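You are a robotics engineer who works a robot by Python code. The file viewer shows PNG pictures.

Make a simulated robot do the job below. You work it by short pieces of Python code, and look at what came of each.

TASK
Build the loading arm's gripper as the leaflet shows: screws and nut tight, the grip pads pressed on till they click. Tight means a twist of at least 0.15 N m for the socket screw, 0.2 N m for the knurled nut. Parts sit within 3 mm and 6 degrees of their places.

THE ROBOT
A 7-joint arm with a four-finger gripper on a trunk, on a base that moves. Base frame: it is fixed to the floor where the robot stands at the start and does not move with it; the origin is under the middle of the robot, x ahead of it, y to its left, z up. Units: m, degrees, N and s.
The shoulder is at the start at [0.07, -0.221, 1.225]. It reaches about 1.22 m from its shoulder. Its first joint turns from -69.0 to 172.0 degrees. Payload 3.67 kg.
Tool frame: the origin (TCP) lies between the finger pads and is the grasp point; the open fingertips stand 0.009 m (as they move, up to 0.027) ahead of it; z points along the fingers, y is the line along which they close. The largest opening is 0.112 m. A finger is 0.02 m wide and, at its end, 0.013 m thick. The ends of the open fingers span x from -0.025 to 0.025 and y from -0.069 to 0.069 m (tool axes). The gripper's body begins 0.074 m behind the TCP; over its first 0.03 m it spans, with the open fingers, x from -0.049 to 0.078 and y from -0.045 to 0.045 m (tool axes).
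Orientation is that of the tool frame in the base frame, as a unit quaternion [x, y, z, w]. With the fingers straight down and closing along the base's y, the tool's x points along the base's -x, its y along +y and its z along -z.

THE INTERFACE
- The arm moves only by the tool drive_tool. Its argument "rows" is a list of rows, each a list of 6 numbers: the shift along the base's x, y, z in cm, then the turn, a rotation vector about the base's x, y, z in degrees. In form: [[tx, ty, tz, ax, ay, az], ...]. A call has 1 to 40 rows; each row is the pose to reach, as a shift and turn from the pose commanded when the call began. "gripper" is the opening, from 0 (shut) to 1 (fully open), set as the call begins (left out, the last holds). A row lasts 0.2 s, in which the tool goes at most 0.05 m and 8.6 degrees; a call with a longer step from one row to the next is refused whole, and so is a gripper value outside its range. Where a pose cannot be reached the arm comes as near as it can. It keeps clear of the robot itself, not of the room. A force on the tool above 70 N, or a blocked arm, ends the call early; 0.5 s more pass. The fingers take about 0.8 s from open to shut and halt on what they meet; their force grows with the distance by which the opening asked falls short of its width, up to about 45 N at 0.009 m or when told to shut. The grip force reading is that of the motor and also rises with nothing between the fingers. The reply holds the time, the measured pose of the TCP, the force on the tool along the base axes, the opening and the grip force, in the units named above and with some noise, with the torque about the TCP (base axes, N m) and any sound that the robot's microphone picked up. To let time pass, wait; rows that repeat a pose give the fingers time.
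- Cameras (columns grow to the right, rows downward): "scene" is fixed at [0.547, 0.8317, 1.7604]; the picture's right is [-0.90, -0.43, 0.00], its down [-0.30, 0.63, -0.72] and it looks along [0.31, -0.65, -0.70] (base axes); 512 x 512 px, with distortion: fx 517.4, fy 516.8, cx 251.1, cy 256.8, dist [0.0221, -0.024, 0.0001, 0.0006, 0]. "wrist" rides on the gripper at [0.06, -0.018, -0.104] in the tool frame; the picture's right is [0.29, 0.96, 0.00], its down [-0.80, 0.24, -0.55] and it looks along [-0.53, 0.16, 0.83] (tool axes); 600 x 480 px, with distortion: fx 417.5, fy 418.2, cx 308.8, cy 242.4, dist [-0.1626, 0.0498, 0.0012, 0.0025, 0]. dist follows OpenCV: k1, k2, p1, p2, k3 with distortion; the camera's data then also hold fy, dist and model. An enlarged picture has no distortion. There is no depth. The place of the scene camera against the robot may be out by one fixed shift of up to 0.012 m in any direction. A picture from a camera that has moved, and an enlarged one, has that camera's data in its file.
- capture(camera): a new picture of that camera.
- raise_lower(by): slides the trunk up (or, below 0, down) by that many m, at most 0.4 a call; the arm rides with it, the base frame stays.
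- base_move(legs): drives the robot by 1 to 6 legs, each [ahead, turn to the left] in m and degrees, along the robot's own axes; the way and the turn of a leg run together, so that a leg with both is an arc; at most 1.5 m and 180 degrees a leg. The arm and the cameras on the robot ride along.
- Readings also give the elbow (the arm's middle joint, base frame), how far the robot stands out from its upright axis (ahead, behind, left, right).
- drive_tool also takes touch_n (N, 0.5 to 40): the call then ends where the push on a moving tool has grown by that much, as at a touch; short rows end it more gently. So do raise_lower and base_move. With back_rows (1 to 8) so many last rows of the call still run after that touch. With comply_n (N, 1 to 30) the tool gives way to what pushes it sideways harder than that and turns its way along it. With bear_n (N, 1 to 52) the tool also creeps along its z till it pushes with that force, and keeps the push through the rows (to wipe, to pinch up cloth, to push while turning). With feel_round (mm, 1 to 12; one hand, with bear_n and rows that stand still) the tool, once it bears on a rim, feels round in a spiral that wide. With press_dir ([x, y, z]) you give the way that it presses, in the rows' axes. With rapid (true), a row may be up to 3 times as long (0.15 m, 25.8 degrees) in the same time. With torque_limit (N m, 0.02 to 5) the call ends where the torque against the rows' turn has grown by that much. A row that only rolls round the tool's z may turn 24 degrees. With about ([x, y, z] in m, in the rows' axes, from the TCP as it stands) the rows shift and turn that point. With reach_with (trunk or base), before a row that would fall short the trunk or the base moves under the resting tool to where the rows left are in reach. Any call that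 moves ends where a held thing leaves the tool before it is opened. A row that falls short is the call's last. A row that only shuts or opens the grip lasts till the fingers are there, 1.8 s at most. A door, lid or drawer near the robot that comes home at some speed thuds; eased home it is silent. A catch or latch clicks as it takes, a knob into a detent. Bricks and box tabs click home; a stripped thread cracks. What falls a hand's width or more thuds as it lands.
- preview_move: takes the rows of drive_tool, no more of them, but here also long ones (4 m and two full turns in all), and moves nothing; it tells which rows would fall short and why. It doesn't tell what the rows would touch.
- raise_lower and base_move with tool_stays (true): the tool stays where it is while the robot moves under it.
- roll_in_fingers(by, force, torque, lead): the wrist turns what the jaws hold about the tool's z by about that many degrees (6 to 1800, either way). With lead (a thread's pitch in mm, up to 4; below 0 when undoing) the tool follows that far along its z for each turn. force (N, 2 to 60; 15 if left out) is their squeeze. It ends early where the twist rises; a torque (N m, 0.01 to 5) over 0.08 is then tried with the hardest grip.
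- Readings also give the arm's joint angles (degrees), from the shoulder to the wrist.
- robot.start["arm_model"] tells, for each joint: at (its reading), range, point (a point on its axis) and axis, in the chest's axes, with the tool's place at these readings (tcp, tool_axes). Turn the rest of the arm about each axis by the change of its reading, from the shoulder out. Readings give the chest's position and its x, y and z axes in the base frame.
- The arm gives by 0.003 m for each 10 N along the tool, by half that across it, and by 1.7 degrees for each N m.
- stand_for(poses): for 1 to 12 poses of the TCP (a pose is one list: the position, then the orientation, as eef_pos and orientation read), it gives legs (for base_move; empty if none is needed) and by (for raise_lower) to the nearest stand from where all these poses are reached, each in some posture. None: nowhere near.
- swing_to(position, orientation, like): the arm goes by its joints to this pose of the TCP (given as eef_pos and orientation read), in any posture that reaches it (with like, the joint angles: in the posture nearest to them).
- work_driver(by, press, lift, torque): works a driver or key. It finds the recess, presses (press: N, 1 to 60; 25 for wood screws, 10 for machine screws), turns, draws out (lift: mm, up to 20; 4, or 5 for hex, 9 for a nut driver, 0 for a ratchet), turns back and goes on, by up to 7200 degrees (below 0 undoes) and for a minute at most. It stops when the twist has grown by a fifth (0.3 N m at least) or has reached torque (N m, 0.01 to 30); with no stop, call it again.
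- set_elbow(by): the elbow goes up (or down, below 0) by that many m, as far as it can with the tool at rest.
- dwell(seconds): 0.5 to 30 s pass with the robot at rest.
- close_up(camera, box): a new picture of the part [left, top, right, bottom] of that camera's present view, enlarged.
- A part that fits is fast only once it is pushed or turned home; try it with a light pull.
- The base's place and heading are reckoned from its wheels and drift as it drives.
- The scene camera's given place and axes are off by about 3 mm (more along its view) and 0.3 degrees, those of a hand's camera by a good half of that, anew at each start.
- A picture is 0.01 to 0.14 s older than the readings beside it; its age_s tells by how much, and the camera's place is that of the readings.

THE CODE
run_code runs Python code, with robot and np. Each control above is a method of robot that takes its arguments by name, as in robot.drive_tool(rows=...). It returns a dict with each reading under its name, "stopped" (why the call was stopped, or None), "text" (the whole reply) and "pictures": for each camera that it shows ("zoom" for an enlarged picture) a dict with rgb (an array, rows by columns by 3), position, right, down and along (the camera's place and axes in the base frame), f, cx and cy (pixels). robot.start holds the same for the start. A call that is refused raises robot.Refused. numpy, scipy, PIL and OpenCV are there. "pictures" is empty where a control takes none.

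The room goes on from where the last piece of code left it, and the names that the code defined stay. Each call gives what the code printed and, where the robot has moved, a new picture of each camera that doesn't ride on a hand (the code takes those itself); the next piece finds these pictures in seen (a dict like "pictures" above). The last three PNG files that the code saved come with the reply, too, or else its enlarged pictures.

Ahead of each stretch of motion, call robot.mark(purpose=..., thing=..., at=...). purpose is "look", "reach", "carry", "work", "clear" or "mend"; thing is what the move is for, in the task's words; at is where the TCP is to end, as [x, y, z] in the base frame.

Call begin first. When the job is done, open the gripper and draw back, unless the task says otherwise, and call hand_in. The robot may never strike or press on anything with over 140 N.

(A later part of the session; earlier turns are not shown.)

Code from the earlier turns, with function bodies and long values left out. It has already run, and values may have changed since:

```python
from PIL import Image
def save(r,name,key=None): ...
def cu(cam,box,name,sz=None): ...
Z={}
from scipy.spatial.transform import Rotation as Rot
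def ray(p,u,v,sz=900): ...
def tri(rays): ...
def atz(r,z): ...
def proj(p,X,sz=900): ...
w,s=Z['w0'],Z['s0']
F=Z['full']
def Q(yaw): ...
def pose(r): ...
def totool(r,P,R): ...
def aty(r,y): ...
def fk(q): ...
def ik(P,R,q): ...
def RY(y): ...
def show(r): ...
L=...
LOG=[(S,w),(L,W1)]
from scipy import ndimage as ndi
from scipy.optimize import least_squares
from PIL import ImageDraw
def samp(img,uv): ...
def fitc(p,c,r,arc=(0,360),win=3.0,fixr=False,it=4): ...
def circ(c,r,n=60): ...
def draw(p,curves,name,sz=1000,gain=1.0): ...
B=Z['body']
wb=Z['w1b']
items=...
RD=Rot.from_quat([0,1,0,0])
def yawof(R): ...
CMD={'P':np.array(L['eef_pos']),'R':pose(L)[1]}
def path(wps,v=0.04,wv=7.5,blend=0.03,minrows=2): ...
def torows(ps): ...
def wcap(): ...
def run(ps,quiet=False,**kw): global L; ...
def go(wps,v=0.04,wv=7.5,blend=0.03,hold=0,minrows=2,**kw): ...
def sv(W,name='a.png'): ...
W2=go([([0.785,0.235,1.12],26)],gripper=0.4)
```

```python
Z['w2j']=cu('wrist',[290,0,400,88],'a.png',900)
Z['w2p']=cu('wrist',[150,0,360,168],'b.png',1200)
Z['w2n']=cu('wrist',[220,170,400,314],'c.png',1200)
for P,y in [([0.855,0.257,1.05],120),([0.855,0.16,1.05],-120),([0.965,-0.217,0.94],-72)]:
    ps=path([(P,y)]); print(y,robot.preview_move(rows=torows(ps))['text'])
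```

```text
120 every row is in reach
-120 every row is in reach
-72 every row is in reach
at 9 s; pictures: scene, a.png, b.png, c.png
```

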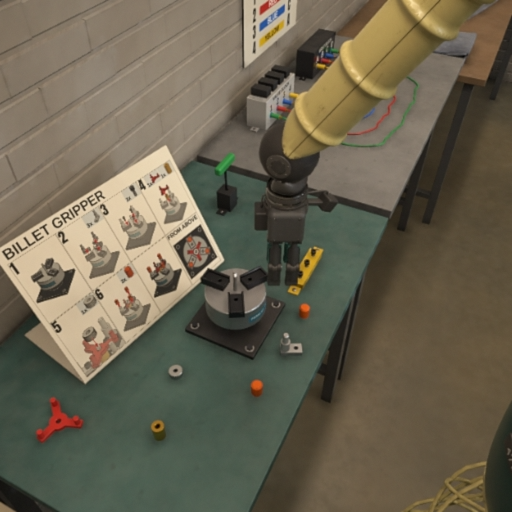

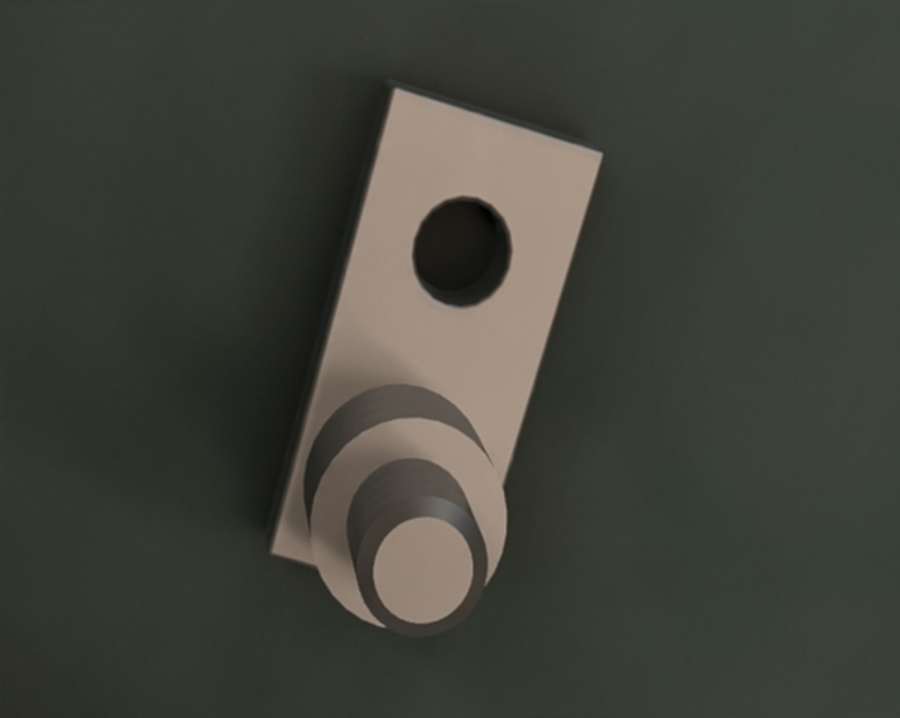

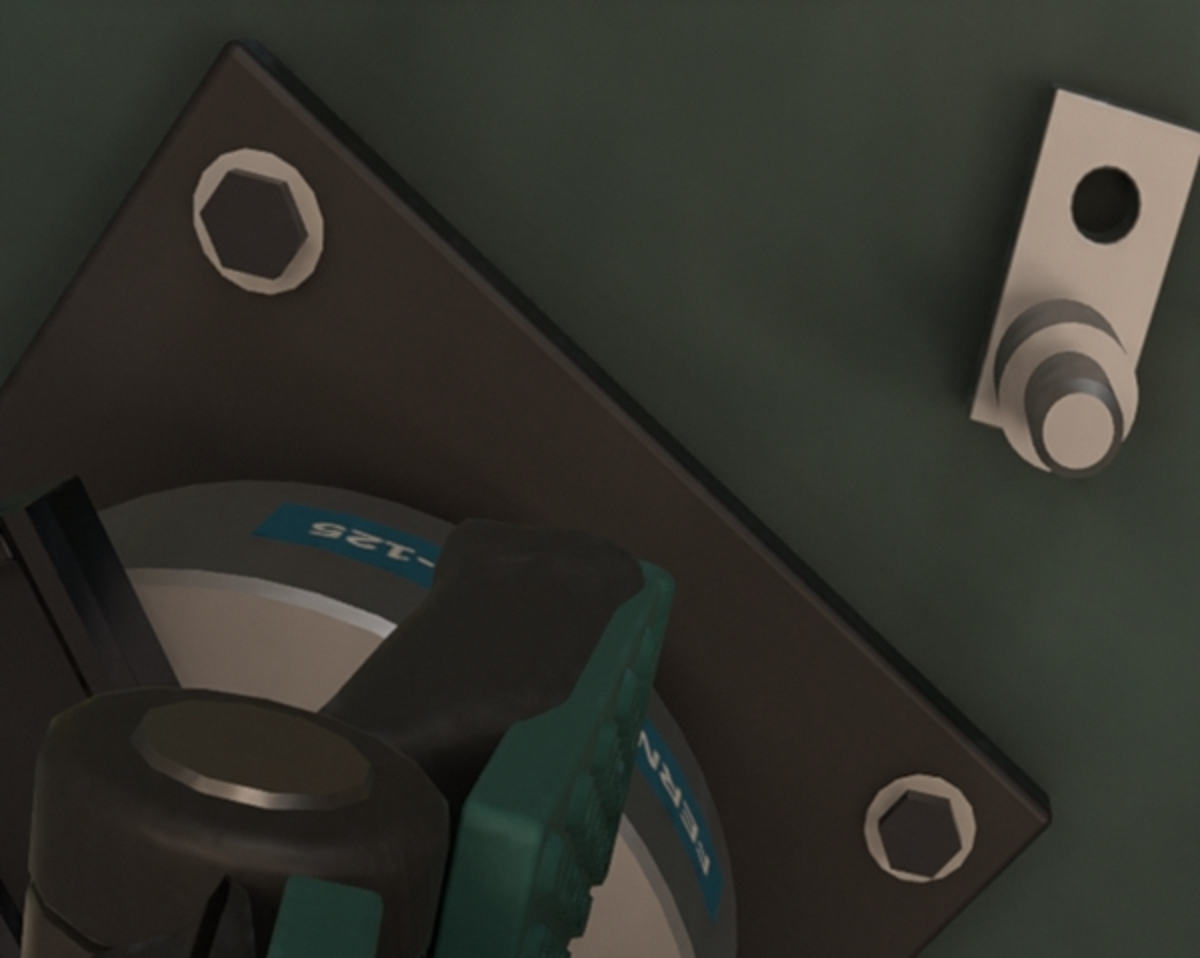

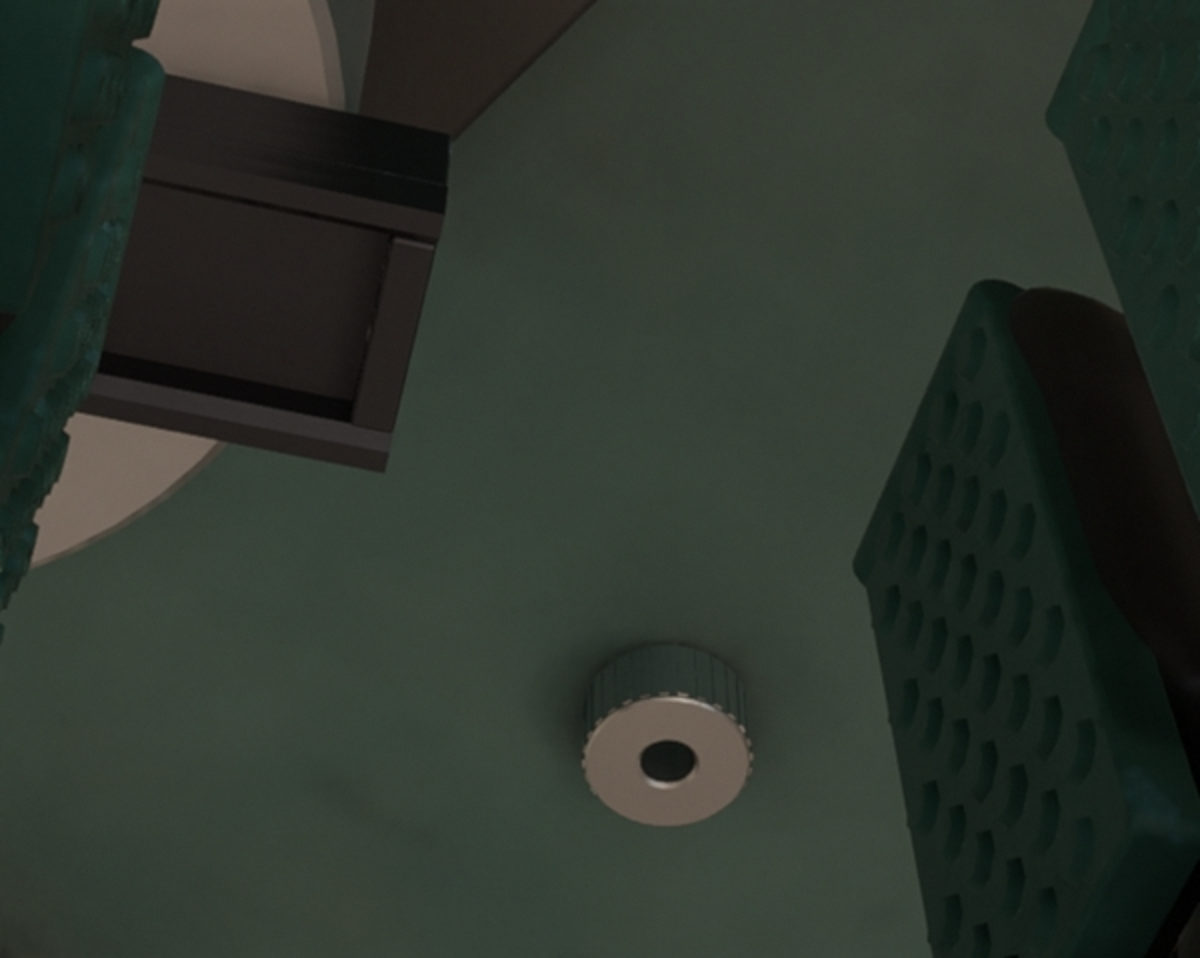

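```python
Z['plate']=cu('scene',[183,258,288,363],'a.png',1000)
OBS={};VIEWS={};FEAT={}
def camR(p):
    U,_,Vt=np.linalg.svd(np.array([p['right'],p['down'],p['along']]).T);return U@Vt
def vkey(p):
    k='S' if abs(p['position'][2]-1.7604)<1e-3 else tuple(np.round(np.r_[p['position'],p['along']],4))
    VIEWS.setdefault(k,(np.array(p['position']),camR(p)));return k
def addpt(n,p,X):
    c=np.array([p['right'],p['down'],p['along']])@(X-p['position']); OBS[(vkey(p),n)]=c[:2]/c[2]; FEAT.setdefault(n,np.array(X))
def add(n,p,uv,z,r=None,**kw):
    X=atz(ray(p,*uv),z)
    if r:
        X2,rr,e=fitc(p,X,r,**kw); print(n,X2,'d',round(rr*2000,2),'e',round(e,2),'moved',round(np.linalg.norm(X2-X)*1000,2)); X=X2
    addpt(n,p,X)
add('stud',B,(497,205,1024),1.035);add('stud',wb,(539,193,1200),1.035,.003,win=2)
add('h0',B,(321,301,1024),.995,.0043);add('h0',wb,(373,398,1200),.995,.0043)
add('h120',B,(511,526,1024),.995,.0043);add('h120',wb,(801,203,1200),.995,.0043)
add('h240',B,(675,285,1024),.995,.0043)
add('nut',Z['sl'],(505,154,900),.905,.0125);add('nut',Z['w1n'],(133,258,900),.905,.0125);add('nut',Z['w2n'],(668,763,1200),.905,.0125)
add('sleeve',Z['sl'],(325,709,900),.92,.0105);add('sleeve',Z['w1n'],(741,494,900),.92,.0105)
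for n,p1,a,p2,b,r in items[6:9]: add(n,p1,a,.912,.005);add(n,p2,b,.912,.005)
add('pad1',Z['j3'],(268,692,900),.915,.0079,win=1.5);add('pad1',Z['w1p1'],(468,134,900),.915,.0079)
add('Ctop',Z['j3'],(559,198,900),.945,.0043,win=1.5);add('Ctop',Z['w2j'],(423,571,900),.945,.0043)
add('Chole',Z['j3'],(659,327,900),.9,.0045);add('Chole',Z['w2j'],(462,251,900),.9,.0045)
add('wNL',Z['j3'],(195,329,900),.9,.008);add('wNL',Z['w2p'],(920,828,1200),.9,.008);add('wNL',wb,(1112,32,1200),.9,.008)
add('wNR',Z['w2p'],(258,221,1200),.9,.008);add('wFL',wb,(588,712,1200),.9,.008)
for n in('wNR','wFL'):
    X=atz(ray(F,*{'wNR':(552,609),'wFL':(390,651)}[n],1024),.9); add(n,Z['plate'],(*proj(Z['plate'],X)[0],900),.9,.008)
```

```text
stud [0.8895 0.2103 1.035 ] d 5.91 e 0.02 moved 0.05
h0 [0.9164 0.2097 0.995 ] d 8.51 e 0.05 moved 0.42
h0 [0.9234 0.2101 0.995 ] d 8.7 e 0.04 moved 0.29
h120 [0.8642 0.2409 0.995 ] d 8.72 e 0.05 moved 0.31
h120 [0.8728 0.2403 0.995 ] d 8.77 e 0.04 moved 0.36
h240 [0.8634 0.18   0.995 ] d 8.72 e 0.06 moved 0.46
nut [0.9243 0.3848 0.905 ] d 26.01 e 0.05 moved 0.43
nut [0.9322 0.3812 0.905 ] d 24.73 e 0.04 moved 0.2
nut [0.926  0.3769 0.905 ] d 24.99 e 0.07 moved 0.31
sleeve [0.8863 0.503  0.92  ] d 21.44 e 0.04 moved 0.13
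sleeve [0.8935 0.5016 0.92  ] d 21.09 e 0.04 moved 0.23
sp1 [1.0905 0.5391 0.912 ] d 10.03 e 0.04 moved 0.7
sp1 [1.0945 0.5354 0.912 ] d 9.89 e 0.05 moved 0.57
sp2 [1.0289 0.5501 0.912 ] d 10.02 e 0.03 moved 0.64
sp2 [1.0341 0.5461 0.912 ] d 9.89 e 0.03 moved 0.37
sp3 [1.069  0.5979 0.912 ] d 10.02 e 0.05 moved 0.46
sp3 [1.0737 0.593  0.912 ] d 9.91 e 0.03 moved 0.54
pad1 [0.7671 0.3497 0.915 ] d 16.07 e 0.03 moved 0.19
pad1 [0.7768 0.3497 0.915 ] d 15.72 e 0.01 moved 0.07
Ctop [0.7551 0.2417 0.945 ] d 9.09 e 0.02 moved 0.2
Ctop [0.7623 0.2415 0.945 ] d 8.71 e 0.01 moved 0.04
Chole [0.7357 0.2309 0.9   ] d 9.43 e 0.05 moved 0.36
Chole [0.7435 0.232  0.9   ] d 9.48 e 0.02 moved 0.09
wNL [0.82   0.2717 0.9   ] d 18.12 e 0.04 moved 0.14
wNL [0.8251 0.2729 0.9   ] d 17.6 e 0.04 moved 0.15
wNL [0.8278 0.2748 0.9   ] d 17.78 e 0.04 moved 0.56
wNR [0.8231 0.1482 0.9   ] d 17.53 e 0.04 moved 0.15
wFL [0.9541 0.2729 0.9   ] d 17.8 e 0.03 moved 0.13
wNR [0.8184 0.1426 0.9   ] d 18.12 e 0.04 moved 0.2
wFL [0.9487 0.2696 0.9   ] d 18.14 e 0.04 moved 0.15
at 9 s; pictures: a.png
```

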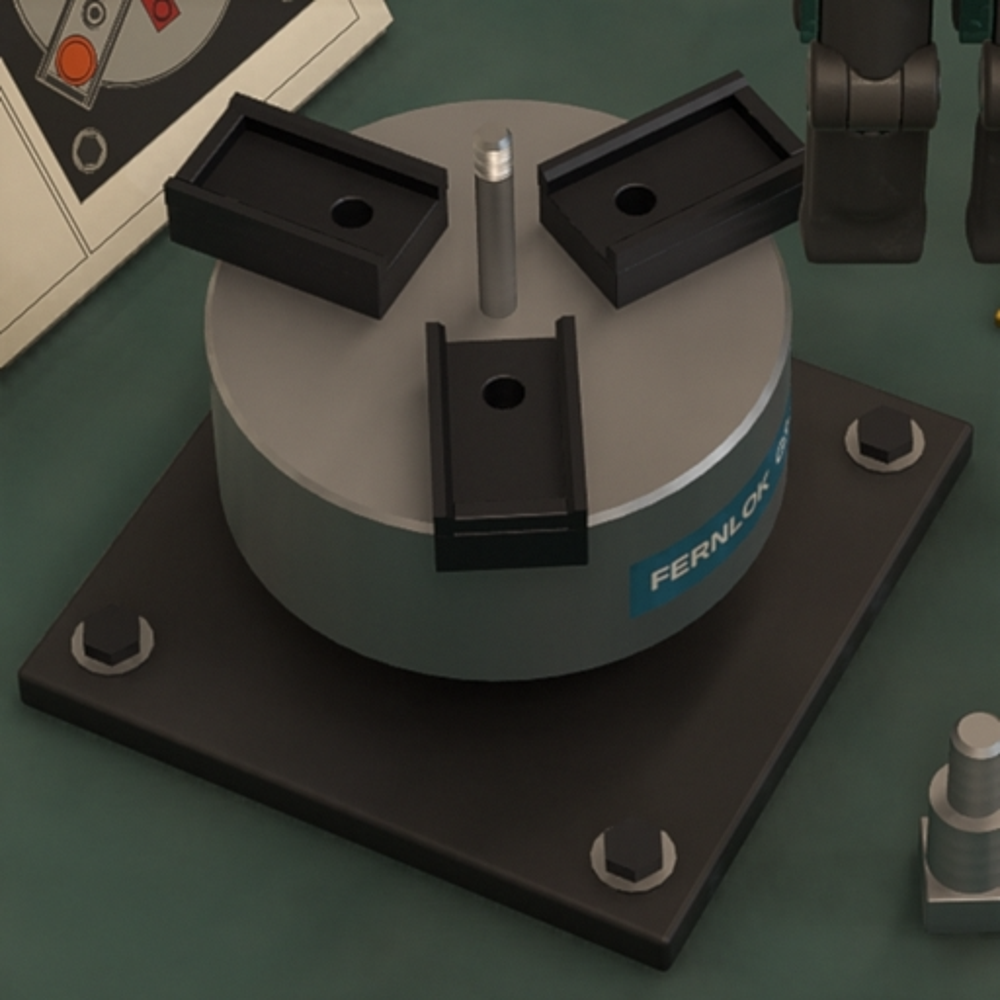

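```python
RTC=Rot.from_matrix([pose(l[0])[1].T@camR(l[1]) for l in LOG]).mean().as_matrix(); PTC=np.array([0.06,-0.018,-0.104])
print(RTC.T)
def nrm(p,uv):
    o,d=ray(p,*uv); c=np.array([p['right'],p['down'],p['along']])@d; return c[:2]/c[2]
TOOL=[]
for p,uv,x,sy,op,k in [(Z['gr'],(506,55),.025,1,.1123,0),(Z['gr'],(420,194),.005,1,.1123,0),(Z['gr'],(380,256),-.005,1,.1123,0),(Z['gr'],(309,368),-.025,1,.1123,0),
 (Z['gl'],(406,101),.025,-1,.1123,0),(Z['gl'],(395,269),.005,-1,.1123,0),(Z['gl'],(391,338),-.005,-1,.1123,0),(Z['gl'],(384,469),-.025,-1,.1123,0),
 (Z['w2n'],(1043,120,1200),.005,1,.0447,1),(Z['w2n'],(976,280,1200),-.005,1,.0447,1),(Z['w2n'],(851,568,1200),-.025,1,.0447,1)]:
    TOOL.append((nrm(p,uv),x,sy,op,k))
CAL={}
def solve(sv_t=0.5,sv_r=0.04,verbose=True):
    cnt={}
    for k,n in OBS: cnt[n]=cnt.get(n,0)+1
    fs=[n for n in FEAT if cnt.get(n,0)>1]; vs=[k for k in VIEWS if k!='S' and any(kk==k and n in fs for kk,n in OBS)]
    ob=[(k,n,o) for (k,n),o in OBS.items() if n in fs]
    fi=np.array([fs.index(n) for k,n,o in ob]);vi=np.array([0 if k=='S' else 1+vs.index(k) for k,n,o in ob]);oo=np.array([o for k,n,o in ob])
    Pv=np.array([VIEWS[k][0] for k in ['S']+vs]);Rv=np.array([VIEWS[k][1] for k in ['S']+vs]);nv=len(vs)
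    rv=lambda a:Rot.from_rotvec(a,degrees=True).as_matrix()
    def cams(x):
        P=Pv.copy();R=Rv.copy();P[0]+=x[:3]/1000;R[0]=R[0]@rv(x[3:6]);d=x[16:16+6*nv].reshape(-1,6)
        P[1:]+=Rv[1:]@x[6:9]/1000+d[:,:3]/1000;R[1:]=Rv[1:]@rv(x[9:12])@rv(d[:,3:]);return P,R,d
    def res(x,parts=False):
        P,R,d=cams(x);X=x[16+6*nv:].reshape(-1,3)/1000
        c=np.einsum('nij,ni->nj',R[vi],X[fi]-P[vi]);e=(c[:,:2]/c[:,2:]-oo)*c[:,2:]*1000
        Pc=PTC+RTC@x[6:9]/1000;Rc=RTC@rv(x[9:12]);et=[]
        for o,xx,sy,op,k in TOOL:
            c=Rc.T@(np.array([xx+np.sign(xx)*(1 if abs(xx)<.01 else -1)*x[15]/1000,sy*(op/2+x[12]/1000),(.009+x[13]/1000) if k==0 else .026+x[14]/1000])-Pc);et+=list((c[:2]/c[2]-o)*c[2]*1000)
        if parts:return e,np.array(et)
        return np.r_[e.ravel()/0.12,np.array(et)/0.3,x[:3]/9,x[3:6]/.3,x[6:9]/2,x[9:12]/.2,x[12]/.7,x[13]/.5,x[14]/2,x[15]/.5,(d[:,:3]/sv_t).ravel(),(d[:,3:]/sv_r).ravel()]
    x0=np.r_[np.zeros(16+6*nv),np.array([FEAT[n] for n in fs]).ravel()*1000]
    if 'x' in CAL:x0[:16]=CAL['x']
    o=least_squares(res,x0); o=least_squares(res,o.x,loss='soft_l1',f_scale=2.5,max_nfev=30);x=o.x;CAL['x']=x[:16].copy()
    sd=np.sqrt(np.diag(np.linalg.pinv(o.jac.T@o.jac)))
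    P,R,d=cams(x);CAL['v']={k:(P[i],R[i]) for i,k in enumerate(['S']+vs)}
    for i,n in enumerate(fs):FEAT[n]=x[16+6*nv+3*i:][:3]/1000
    e,et=res(x,True)
    print('scene',x[:6],'mount(tool)',RTC@x[6:9],x[9:12],'pads',x[12:16],'rms',e.std(),et.std())
    if verbose:
        print(d.round(2))
        for i,n in enumerate(fs):print(n,(FEAT[n]*1000).round(1),sd[16+6*nv+3*i:][:3].round(1),cnt[n],abs(e[fi==i]).max().round(2))
def cor(p):
    """picture with corrected camera pose"""
    k=vkey(p);q=dict(p)
    if k in CAL['v']:P,R=CAL['v'][k]
    else:
        R=camR(p);P=p['position']+R@CAL['x'][6:9]/1000;R=R@Rot.from_rotvec(CAL['x'][9:12],degrees=True).as_matrix()
    q.update(position=P,right=R[:,0],down=R[:,1],along=R[:,2]);return q
solve()
d=FEAT['Ctop']-FEAT['Chole'];print(d,np.degrees(np.arctan2(d[1],d[0])))
```

```text
[[ 0.288   0.9576 -0.0013]
 [-0.7976  0.2391 -0.5538]
 [-0.5301  0.1605  0.8326]]
scene [ 8.0341  1.9879 -6.0709 -0.1471 -0.0488  0.1443] mount(tool) [-0.2123 -0.7361 -0.7096] [-0.0699 -0.0905 -0.0921] pads [ 0.0217  0.0298 -0.0871 -0.0721] rms 0.019268076853825596 0.13579907810751451
[[ 0.23 -0.21 -0.13 -0.   -0.03  0.  ]
 [-0.26  0.2   0.15 -0.    0.02 -0.01]]
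stud [ 891.8  209.9 1022.2] [0.7 0.7 1.5] 2 0.04
h0 [927.1 209.6 982. ] [0.8 0.8 1.6] 2 0.04
h120 [874.7 240.7 981.7] [0.7 0.8 1.6] 2 0.0
nut [936.  385.5 890.7] [1.1 1.3 1.8] 3 0.06
sleeve [895.9 506.4 910.8] [1.1 1.6 1.9] 2 0.02
sp1 [1101.6  542.   901.6] [1.6 1.9 2. ] 2 0.01
sp2 [1039.9  553.   901.3] [1.4 1.9 1.9] 2 0.01
sp3 [1080.3  601.   901.5] [1.6 2.1 2. ] 2 0.02
pad1 [776.5 352.1 903.7] [0.9 1.1 1.9] 2 0.02
Ctop [764.3 243.3 933.1] [0.8 0.8 1.8] 2 0.0
Chole [744.7 233.  888.5] [0.9 0.9 2. ] 2 0.02
wNL [828.9 275.1 890.5] [0.9 1.  1.9] 3 0.02
wNR [826.8 146.4 891. ] [0.9 0.9 2.1] 2 0.03
wFL [957.7 273.1 891.1] [1.  1.1 1.9] 2 0.01
[0.0196 0.0102 0.0445] 27.558098872225226
at 9 s; pictures: none, as the robot has not moved
```

```python
def toolpose(W):
    R=camR(W)@RTC.T; return W['position']-R@PTC,R
def ptool(W):
    P,R=toolpose(W); print('   tool by cam',(P*1000).round(1),(Rot.from_matrix(R)*RD.inv()).as_euler('zyx',degrees=True).round(2),'-cmd',((P-CMD['P'])*1000).round(1))
def zoomat(cam,X,half,name,sz=900,W=None):
    p=cor(F) if cam=='scene' else cor(W or wcap())
    u,v=proj(p,X,None)[0]; H,Wd=p['rgb'].shape[:2]; hx=half; hy=half*H/Wd
    u=np.clip(u,hx,Wd-hx);v=np.clip(v,hy,H-hy)
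    return cu(cam,[int(round(u-hx)),int(round(v-hy)),int(round(u+hx)),int(round(v+hy))],name,sz)
W3=go([([0.7653,0.2445,0.975],27.6)]); ptool(W3); sv(W3)
Z['w3j']=zoomat('wrist',FEAT['Chole']*.55+FEAT['Ctop']*.45,130,'b.png',1200)
```

```text
t 10.7 stop None pos [0.7631, 0.2451, 0.9758] rot [27.43  0.08 -0.14] F [0.4, 0.5, -0.1] M [0.0, 0.02, 0.02] open 0.0447 gf 0.1 q [150.1, 3.2, -9.8, 137.6, 9.4, -12.7, -26.3]
   > joints allow a turn about the tool's z of: [110.0, -220.0]
   cmd [0.7653 0.2445 0.975 ] meas-cmd [-2.2  0.6  0.8] cam in cmd tool [  63.2269  -16.2572 -104.3   ]
   tool by cam [761.8 244.  975.1] [27.34  0.04 -0.2 ] -cmd [-3.5 -0.5  0.1]
at 11 s; pictures: scene, a.png, b.png
```

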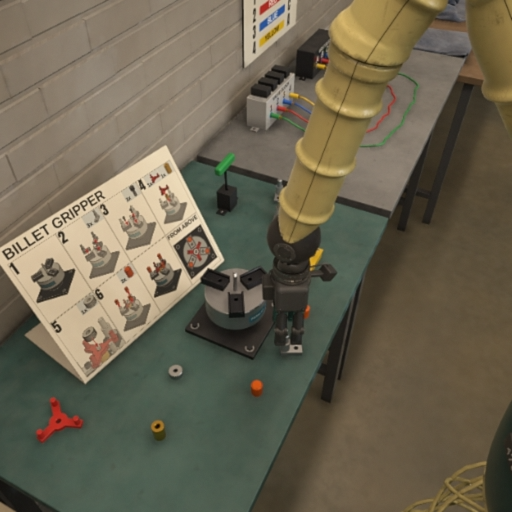

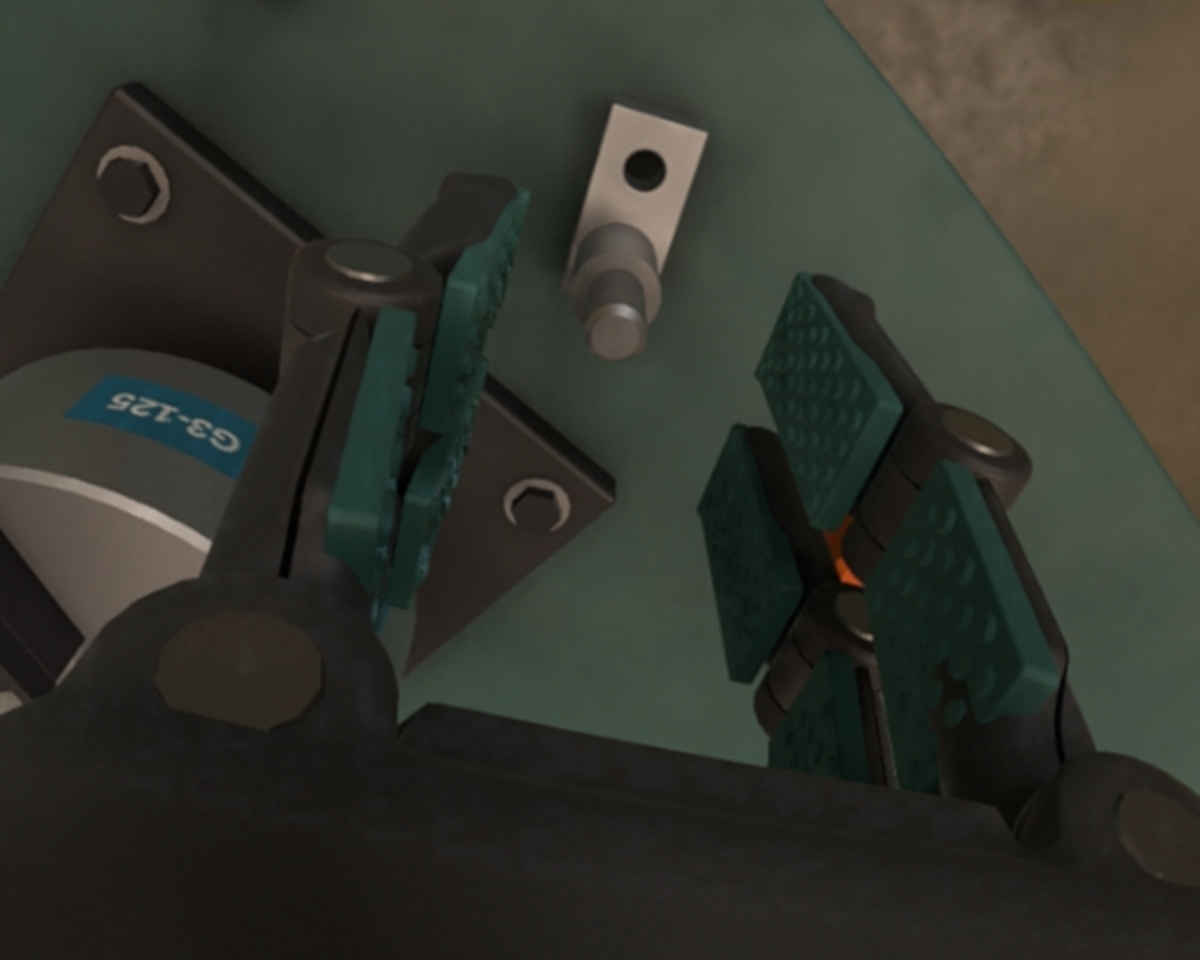

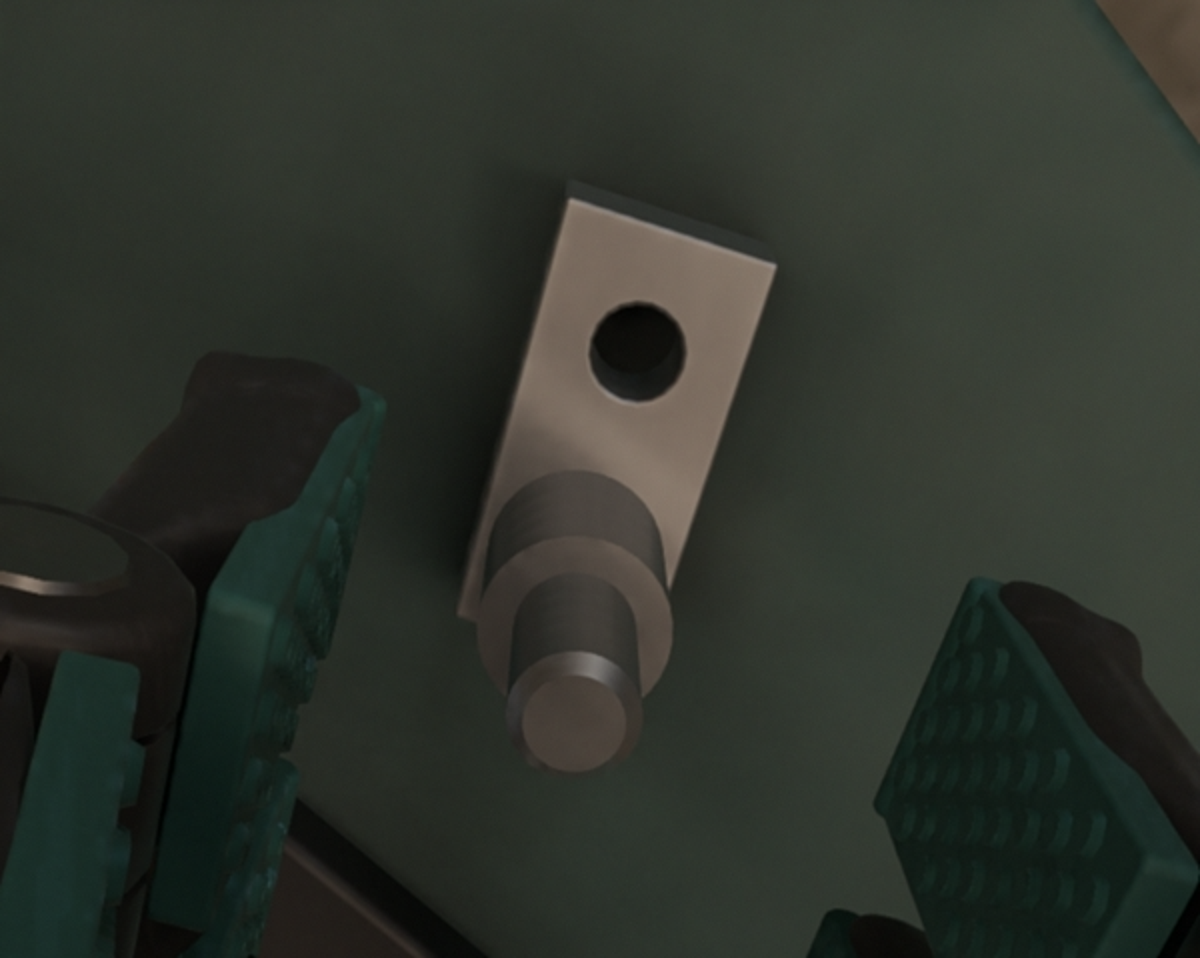

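```python
RAD={'Ctop':.0046,'Chole':.0049,'wNL':.009,'wNR':.009,'wFL':.009,'wFR':.009,'nut':.0128,'h0':.0044,'h120':.0044,'h240':.0044,'stud':.003,'pad1':.008,'pad2':.008,'pad3':.008,'sleeve':.0107,'sp1':.005,'sp2':.005,'sp3':.005}
def auto(n,p,X=None,r=None,win=None,quiet=False,**kw):
    X=FEAT[n] if X is None else np.array(X); r=r or RAD[n]; RAD.setdefault(n,r); q=cor(p)
    sc=p['f']/np.linalg.norm(X-q['position'])
    c,rr,e=fitc(q,X,r,win=win or max(1.5,0.001*sc),**kw)
    if not quiet: print(n,((c-X)*1000).round(2),'d',round(rr*2000,2),'e',round(e,3))
    if e<0.12 and abs(rr-r)<0.0005:
        cc=np.array([q['right'],q['down'],q['along']])@(c-q['position']); OBS[(vkey(p),n)]=cc[:2]/cc[2]; FEAT.setdefault(n,c)
    else: print('  rejected',n)
def zq(cam,X,half,W=None):
    p=cor(F) if cam=='scene' else cor(W or wcap())
    u,v=proj(p,X,None)[0]; H,Wd=p['rgb'].shape[:2]; hx=half; hy=half*H/Wd
    u=np.clip(u,hx,Wd-hx);v=np.clip(v,hy,H-hy)
    return robot.close_up(camera=cam,box=[int(round(u-hx)),int(round(v-hy)),int(round(u+hx)),int(round(v+hy))])['pictures']['zoom']
p=Z['w3j']
add('Ctop',p,(574,723,1200),.933,.0046);add('Chole',p,(637,352,1200),.8885,.0049)
for n,uv in(('wNL',(537,505)),('wNR',(133,184))):
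    X=atz(ray(W3,*uv,1200),.891);q=zq('wrist',X,60);add(n,q,(*proj(q,X)[0],900),.891,.009)
solve(sv_t=1.0)
def truetool(W):
    q=cor(W);Rc=camR(q);R=Rc@Rot.from_rotvec(CAL['x'][9:12],degrees=True).as_matrix().T@RTC.T
    return q['position']-R@(PTC+RTC@CAL['x'][6:9]/1000),R
P,R=truetool(W3);print(P,'post in tool',R.T@(FEAT['Ctop']-P)*1000,R.T@(FEAT['Chole']-P)*1000)
q=cor(p);zf=FEAT['Chole'][2]
for uv in[(570,199),(777,266),(458,612)]:print(R.T@(atz(ray(q,*uv,1200),zf)-P)*1000)
for z in(.908,.910,.912):print(z,fitc(q,atz(ray(q,575,634,1200),z),.0095,arc=(100,310)),FEAT['Ctop'])
zoomat('scene',FEAT['Ctop'],50,'a.png');
```

```text
Ctop [0.7627 0.2444 0.933 ] d 9.1 e 0.01 moved 0.09
Chole [0.7429 0.2341 0.8885] d 9.76 e 0.03 moved 0.05
wNL [0.8268 0.2762 0.891 ] d 18.01 e 0.04 moved 0.51
wNR [0.8249 0.1475 0.891 ] d 18.0 e 0.03 moved 0.32
scene [ 8.9043  1.2867 -5.5139 -0.2083  0.0017  0.0831] mount(tool) [-0.3619 -0.9328 -0.7929] [-0.0141 -0.004  -0.0481] pads [ 0.0439  0.0344 -0.0401 -0.0712] rms 0.02203071668505615 0.12944300375743395
[[ 0.16 -0.19 -0.19 -0.   -0.01  0.01]
 [-0.6   0.37  0.68 -0.    0.02 -0.02]
 [ 0.32 -0.19 -0.41  0.   -0.01  0.01]]
stud [ 891.2  210.1 1022.6] [0.8 0.7 1.3] 2 0.05
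h0 [926.3 209.8 982.5] [1.  0.8 1.4] 2 0.04
h120 [874.  240.9 982.2] [0.8 0.8 1.4] 2 0.0
nut [935.  385.7 891.4] [1.1 1.2 1.7] 3 0.05
sleeve [895.  506.4 911.5] [1.1 1.6 1.7] 2 0.02
sp1 [1100.4  542.   902.1] [1.6 1.8 1.8] 2 0.01
sp2 [1038.8  553.   901.9] [1.5 1.8 1.8] 2 0.01
sp3 [1079.1  600.9  902. ] [1.6 2.  1.9] 2 0.02
pad1 [775.7 352.2 904.6] [0.9 1.1 1.7] 2 0.02
Ctop [763.7 243.4 933.8] [0.8 0.8 1.6] 3 0.03
Chole [744.  233.2 889.3] [0.8 0.8 1.7] 3 0.04
wNL [828.1 275.3 891.3] [0.9 0.9 1.7] 4 0.05
wNR [826.1 146.7 891.7] [0.9 0.8 1.8] 3 0.02
wFL [956.7 273.4 891.7] [1.1 1.  1.7] 2 0.01
[0.7621 0.2438 0.9747] post in tool [-1.358  -0.9209 40.8657] [20.7225 -0.8514 85.4378]
[ 32.4497 -11.5224  85.4939]
[32.5574  9.8858 85.434 ]
[-11.0013 -11.4469  85.3969]
0.908 (array([0.7647, 0.2444, 0.908 ]), np.float64(0.009804193649501615), 0.01881391738735999) [0.7637 0.2434 0.9338]
0.91 (array([0.7642, 0.2439, 0.91  ]), np.float64(0.009689412591390334), 0.018569429101035484) [0.7637 0.2434 0.9338]
0.912 (array([0.7636, 0.2433, 0.912 ]), np.float64(0.009575106230275621), 0.018588579183517057) [0.7637 0.2434 0.9338]
at 11 s; pictures: a.png
```

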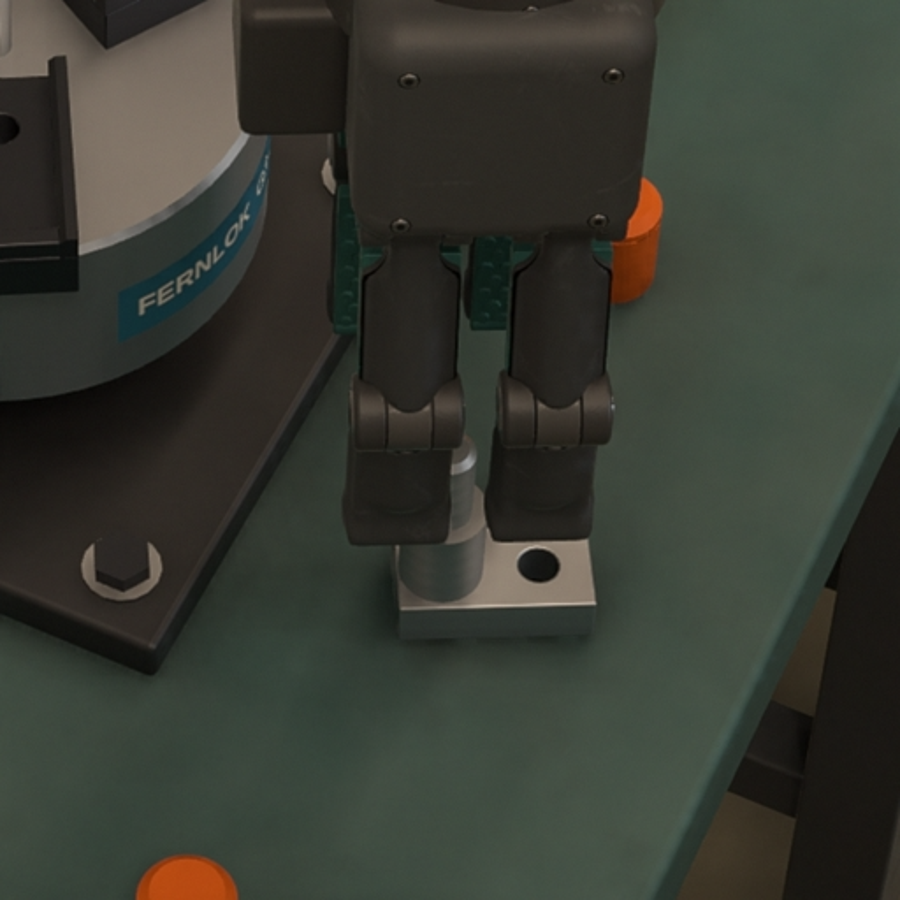

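```python
CMD['P']=P.copy()+np.array([.0005,0,0])
W=go([([0.7640,0.2434,0.920],27.7)],v=0.025); ptool(W)
W4=run([(CMD['P'],CMD['R'])],gripper=0.108); ptool(W4); sv(W4)
Z['w4']=cu('wrist',[200,60,450,260],'b.png',1200)
zoomat('scene',FEAT['Ctop']-[0,0,.02],43,'c.png');
```

```text
t 12.0 stop None pos [0.7661, 0.2456, 0.9203] rot [27.77  0.   -0.  ] F [-1.0, -0.4, -0.1] M [0.02, 0.01, -0.01] open 0.0447 gf 0.1 q [142.7, 5.2, -8.5, 136.2, 9.0, -6.4, -26.5]
   > joints allow a turn about the tool's z of: [170.0, -230.0]
   cmd [0.764  0.2434 0.92  ] meas-cmd [2.1 2.2 0.3] cam in cmd tool [  58.0933  -17.5016 -105.4   ]
   tool by cam [765.4 244.7 921.4] [27.84 -0.03 -0.08] -cmd [1.4 1.3 1.4]
t 12.5 stop None pos [0.7662, 0.2455, 0.9201] rot [27.88  0.   -0.  ] F [0.2, -0.9, 0.4] M [0.01, -0.02, 0.01] open 0.0181 gf 24.2 q [142.7, 5.2, -8.6, 136.2, 9.0, -6.3, -26.5]
   > mean force: [-0.39, 0.1, 0.03]
   > joints allow a turn about the tool's z of: [170.0, -230.0]
   cmd [0.764  0.2434 0.92  ] meas-cmd [2.2 2.1 0.1] cam in cmd tool [  58.1863  -17.6786 -105.1   ]
   tool by cam [765.4 244.5 921.1] [27.84 -0.04 -0.08] -cmd [1.4 1.1 1.1]
at 13 s; pictures: scene, a.png, b.png, c.png
```

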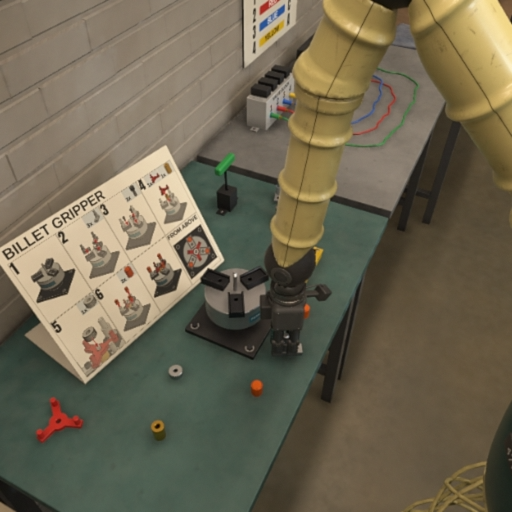

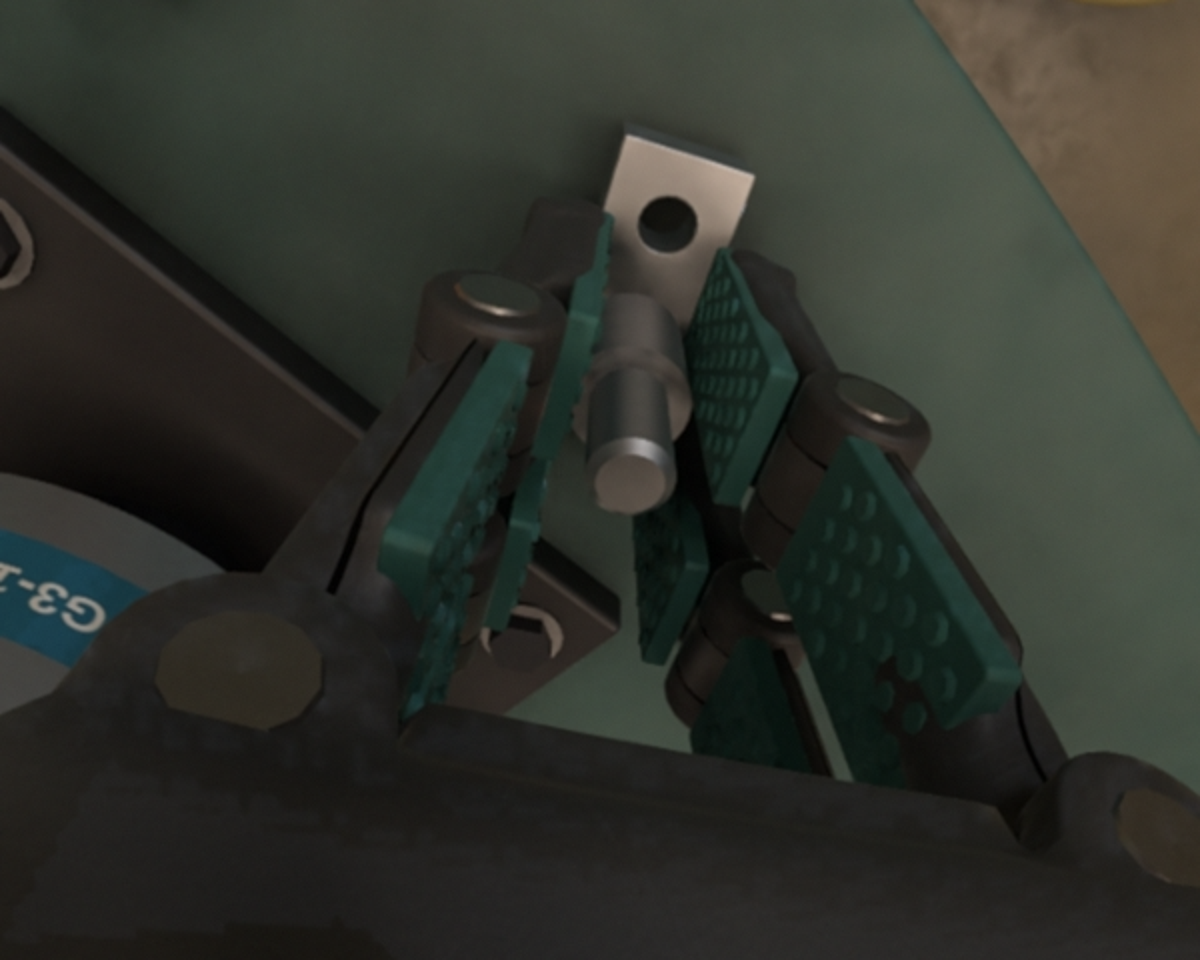

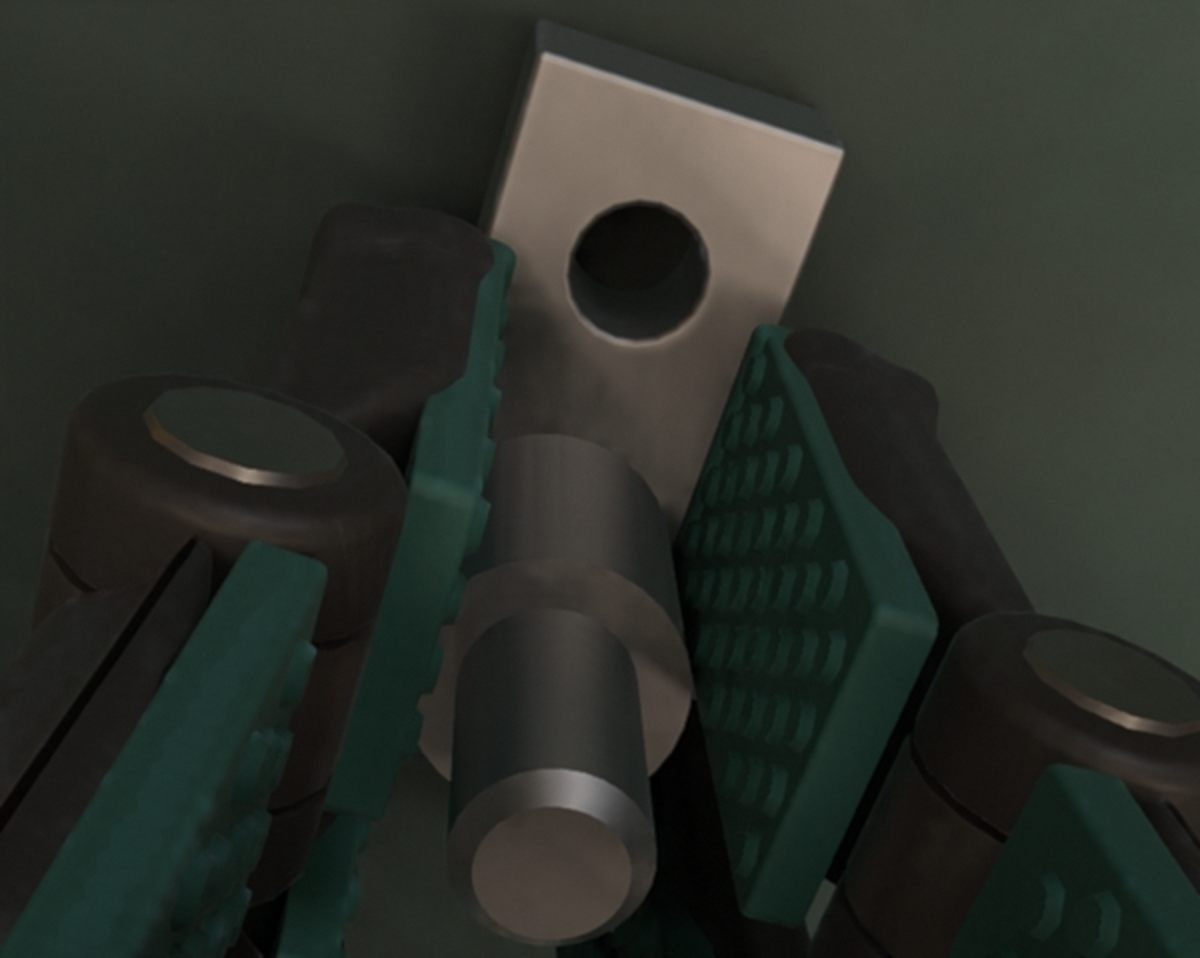

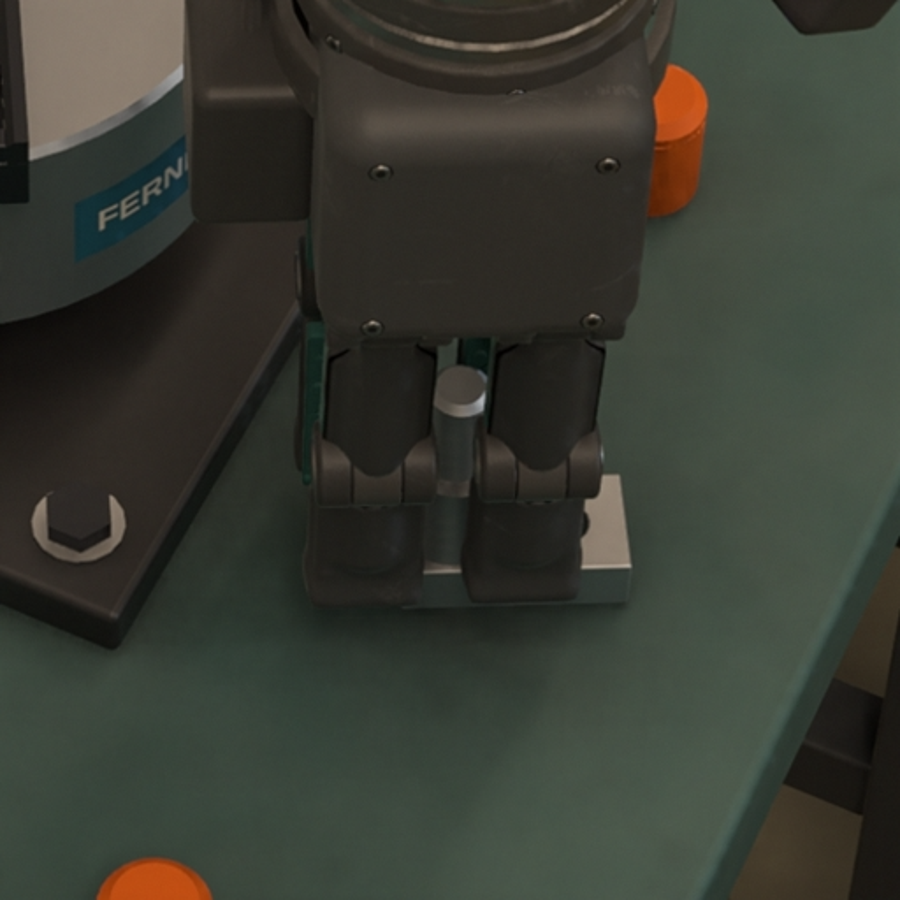

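```python
def intool(p):
    q=dict(p);R=RTC@Rot.from_rotvec(CAL['x'][9:12],degrees=True).as_matrix()
    q.update(position=PTC+RTC@CAL['x'][6:9]/1000,right=R[:,0],down=R[:,1],along=R[:,2]);return q
def fitknown(q,c,r,**kw):
    """circle of known radius, normal z: gives 3D centre"""
    c2,rr,e=fitc(q,c,r,**kw); return q['position']+(c2-q['position'])*r/rr,e
q=intool(Z['w4']);P,R=truetool(W4)
zt=P[2]-FEAT['Ctop'][2];zh=P[2]-FEAT['Chole'][2]
print(P,'expected',R.T@(FEAT['Ctop']-P)*1000,R.T@(FEAT['Chole']-P)*1000)
print(fitc(q,atz(ray(q,551,873,1200),zt),.00455),fitc(q,atz(ray(q,638,270,1200),zh),.0049))
for uv in[(543,53),(844,150)]:print(atz(ray(q,*uv,1200),zh)*1000)
for uv in[(537,19),(829,112)]:print([atz(ray(q,*uv,1200),zh+d)*1000 for d in(.010,.012)])
# channel geometry
zc=(FEAT['h0'][2]+FEAT['h120'][2])/2
Bc=cor(B);wbc=cor(wb)
h240=fitc(Bc,atz(ray(Bc,675,285,1024),zc),.0044)[0];FEAT['h240']=h240
C=(FEAT['h0']+FEAT['h120']+h240)/3;print('C',C)
for n in('h0','h120','h240'):
    d=FEAT[n]-C;print(n,np.hypot(*d[:2]),np.degrees(np.arctan2(d[1],d[0])))
def loc(X,a):
    c,s=np.cos(np.radians(a)),np.sin(np.radians(a));d=(X-C)*1000;return np.array([c*d[0]+s*d[1],-s*d[0]+c*d[1],d[2]]).round(2)
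for uv in[(707,89),(677,287),(1067,148),(1028,340)]:print('floor',loc(atz(ray(wbc,*uv,1200),zc),119.2))
for a,b in[((707,47),(598,431)),((668,322),(414,440)),((1117,115),(614,676)),((1060,382),(423,683)),((1076,150),(585,658)),((1036,342),(447,663))]:
    X,e=tri([ray(wbc,*a,1200),ray(Bc,*b,1024)]);print(loc(X,119.2),e)
```

```text
[0.7654 0.2445 0.9211] expected [  2.0298  -0.1316 -12.7693] [24.2104  0.0819 31.7526]
(array([ 0.0016,  0.0003, -0.0128]), np.float64(0.004616729316854482), 0.011945134197719094) (array([0.0243, 0.0004, 0.0318]), np.float64(0.004959034113325491), 0.029110323392418473)
[ 36.243  -10.3781  31.7534]
[36.2628 11.2047 31.7534]
[array([ 36.5597, -10.8219,  41.7534]), array([ 36.2447, -10.7112,  43.7534])]
[array([36.7037, 11.3643, 41.7534]), array([36.3907, 11.7778, 43.7534])]
C [0.8911 0.2103 0.9824]
h0 0.03522126646930004 -0.762078065080338
h120 0.035125441611274226 119.15442864043865
h240 0.03521783118967314 -120.93877890940038
floor [20.38 11.12 -0.  ]
floor [ 20.45 -11.65  -0.  ]
floor [67.5  10.88 -0.  ]
floor [ 67.88 -11.6   -0.  ]
[19.19 15.58  4.87] [np.float64(0.24), np.float64(0.24)]
[ 19.59 -15.37   5.26] [np.float64(0.05), np.float64(0.05)]
[71.98 15.35  4.69] [np.float64(0.16), np.float64(0.16)]
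[ 72.22 -15.46   5.58] [np.float64(0.09), np.float64(0.09)]
[67.83 10.87  4.55] [np.float64(0.15), np.float64(0.15)]
[ 67.99 -11.36   5.17] [np.float64(0.2), np.float64(0.2)]
at 13 s; pictures: none, as the robot has not moved
```

```python
CMD['P']=CMD['P']+np.array([.001,.001,.0007])
ANG={'h0':-0.85,'h120':119.15,'h240':-120.85}
def U(a): return np.array([np.cos(np.radians(a)),np.sin(np.radians(a)),0])
a=ANG['h120'];hole_t=np.array([.0243,.0004,.0427])
seat=FEAT['h120']-RY(a)@hole_t;print(seat)
robot.mark(purpose='carry',thing='first gripper finger (jaw with post)',at=list(seat))
h=seat-0.001*U(a)
W5=go([([0.770,0.246,1.045],55),(h+[-.01,0,.035],a-5),(h+[0,0,.013],a)],blend=0.035);ptool(W5);sv(W5)
Z['w5']=cu('wrist',[200,60,450,260],'b.png',1200)
Z['s5']=zoomat('scene',FEAT['h120']+[0,0,.02],43,'c.png');
```

```text
[0.8625 0.2624 1.0249]
t 14.2 stop stopped in row 7: the held thing left the tool; the commanded pose is now the measured one pos [0.7943, 0.2508, 1.0485] rot [71.93  0.09 -0.07] F [0.8, 0.5, -0.4] M [-0.03, 0.0, -0.02] open 0.0116 gf 0.0 q [158.5, 7.9, -7.4, 133.2, -11.0, -24.9, -51.4]
   > joints allow a turn about the tool's z of: [120.0, -170.0]
   > heard: thud
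   > stopped in row 7: the held thing left the tool; the commanded pose is now the measured one
   cmd [0.863  0.2615 1.0379] meas-cmd [-68.6859 -10.6901  10.5591] cam in cmd tool [  30.9574   96.5998 -114.3591]
   tool by cam [ 795.5  250.  1048.3] [71.92 -0.13 -0.03] -cmd [-67.5 -11.5  10.3]
at 14 s; pictures: scene, a.png, b.png, c.png
```

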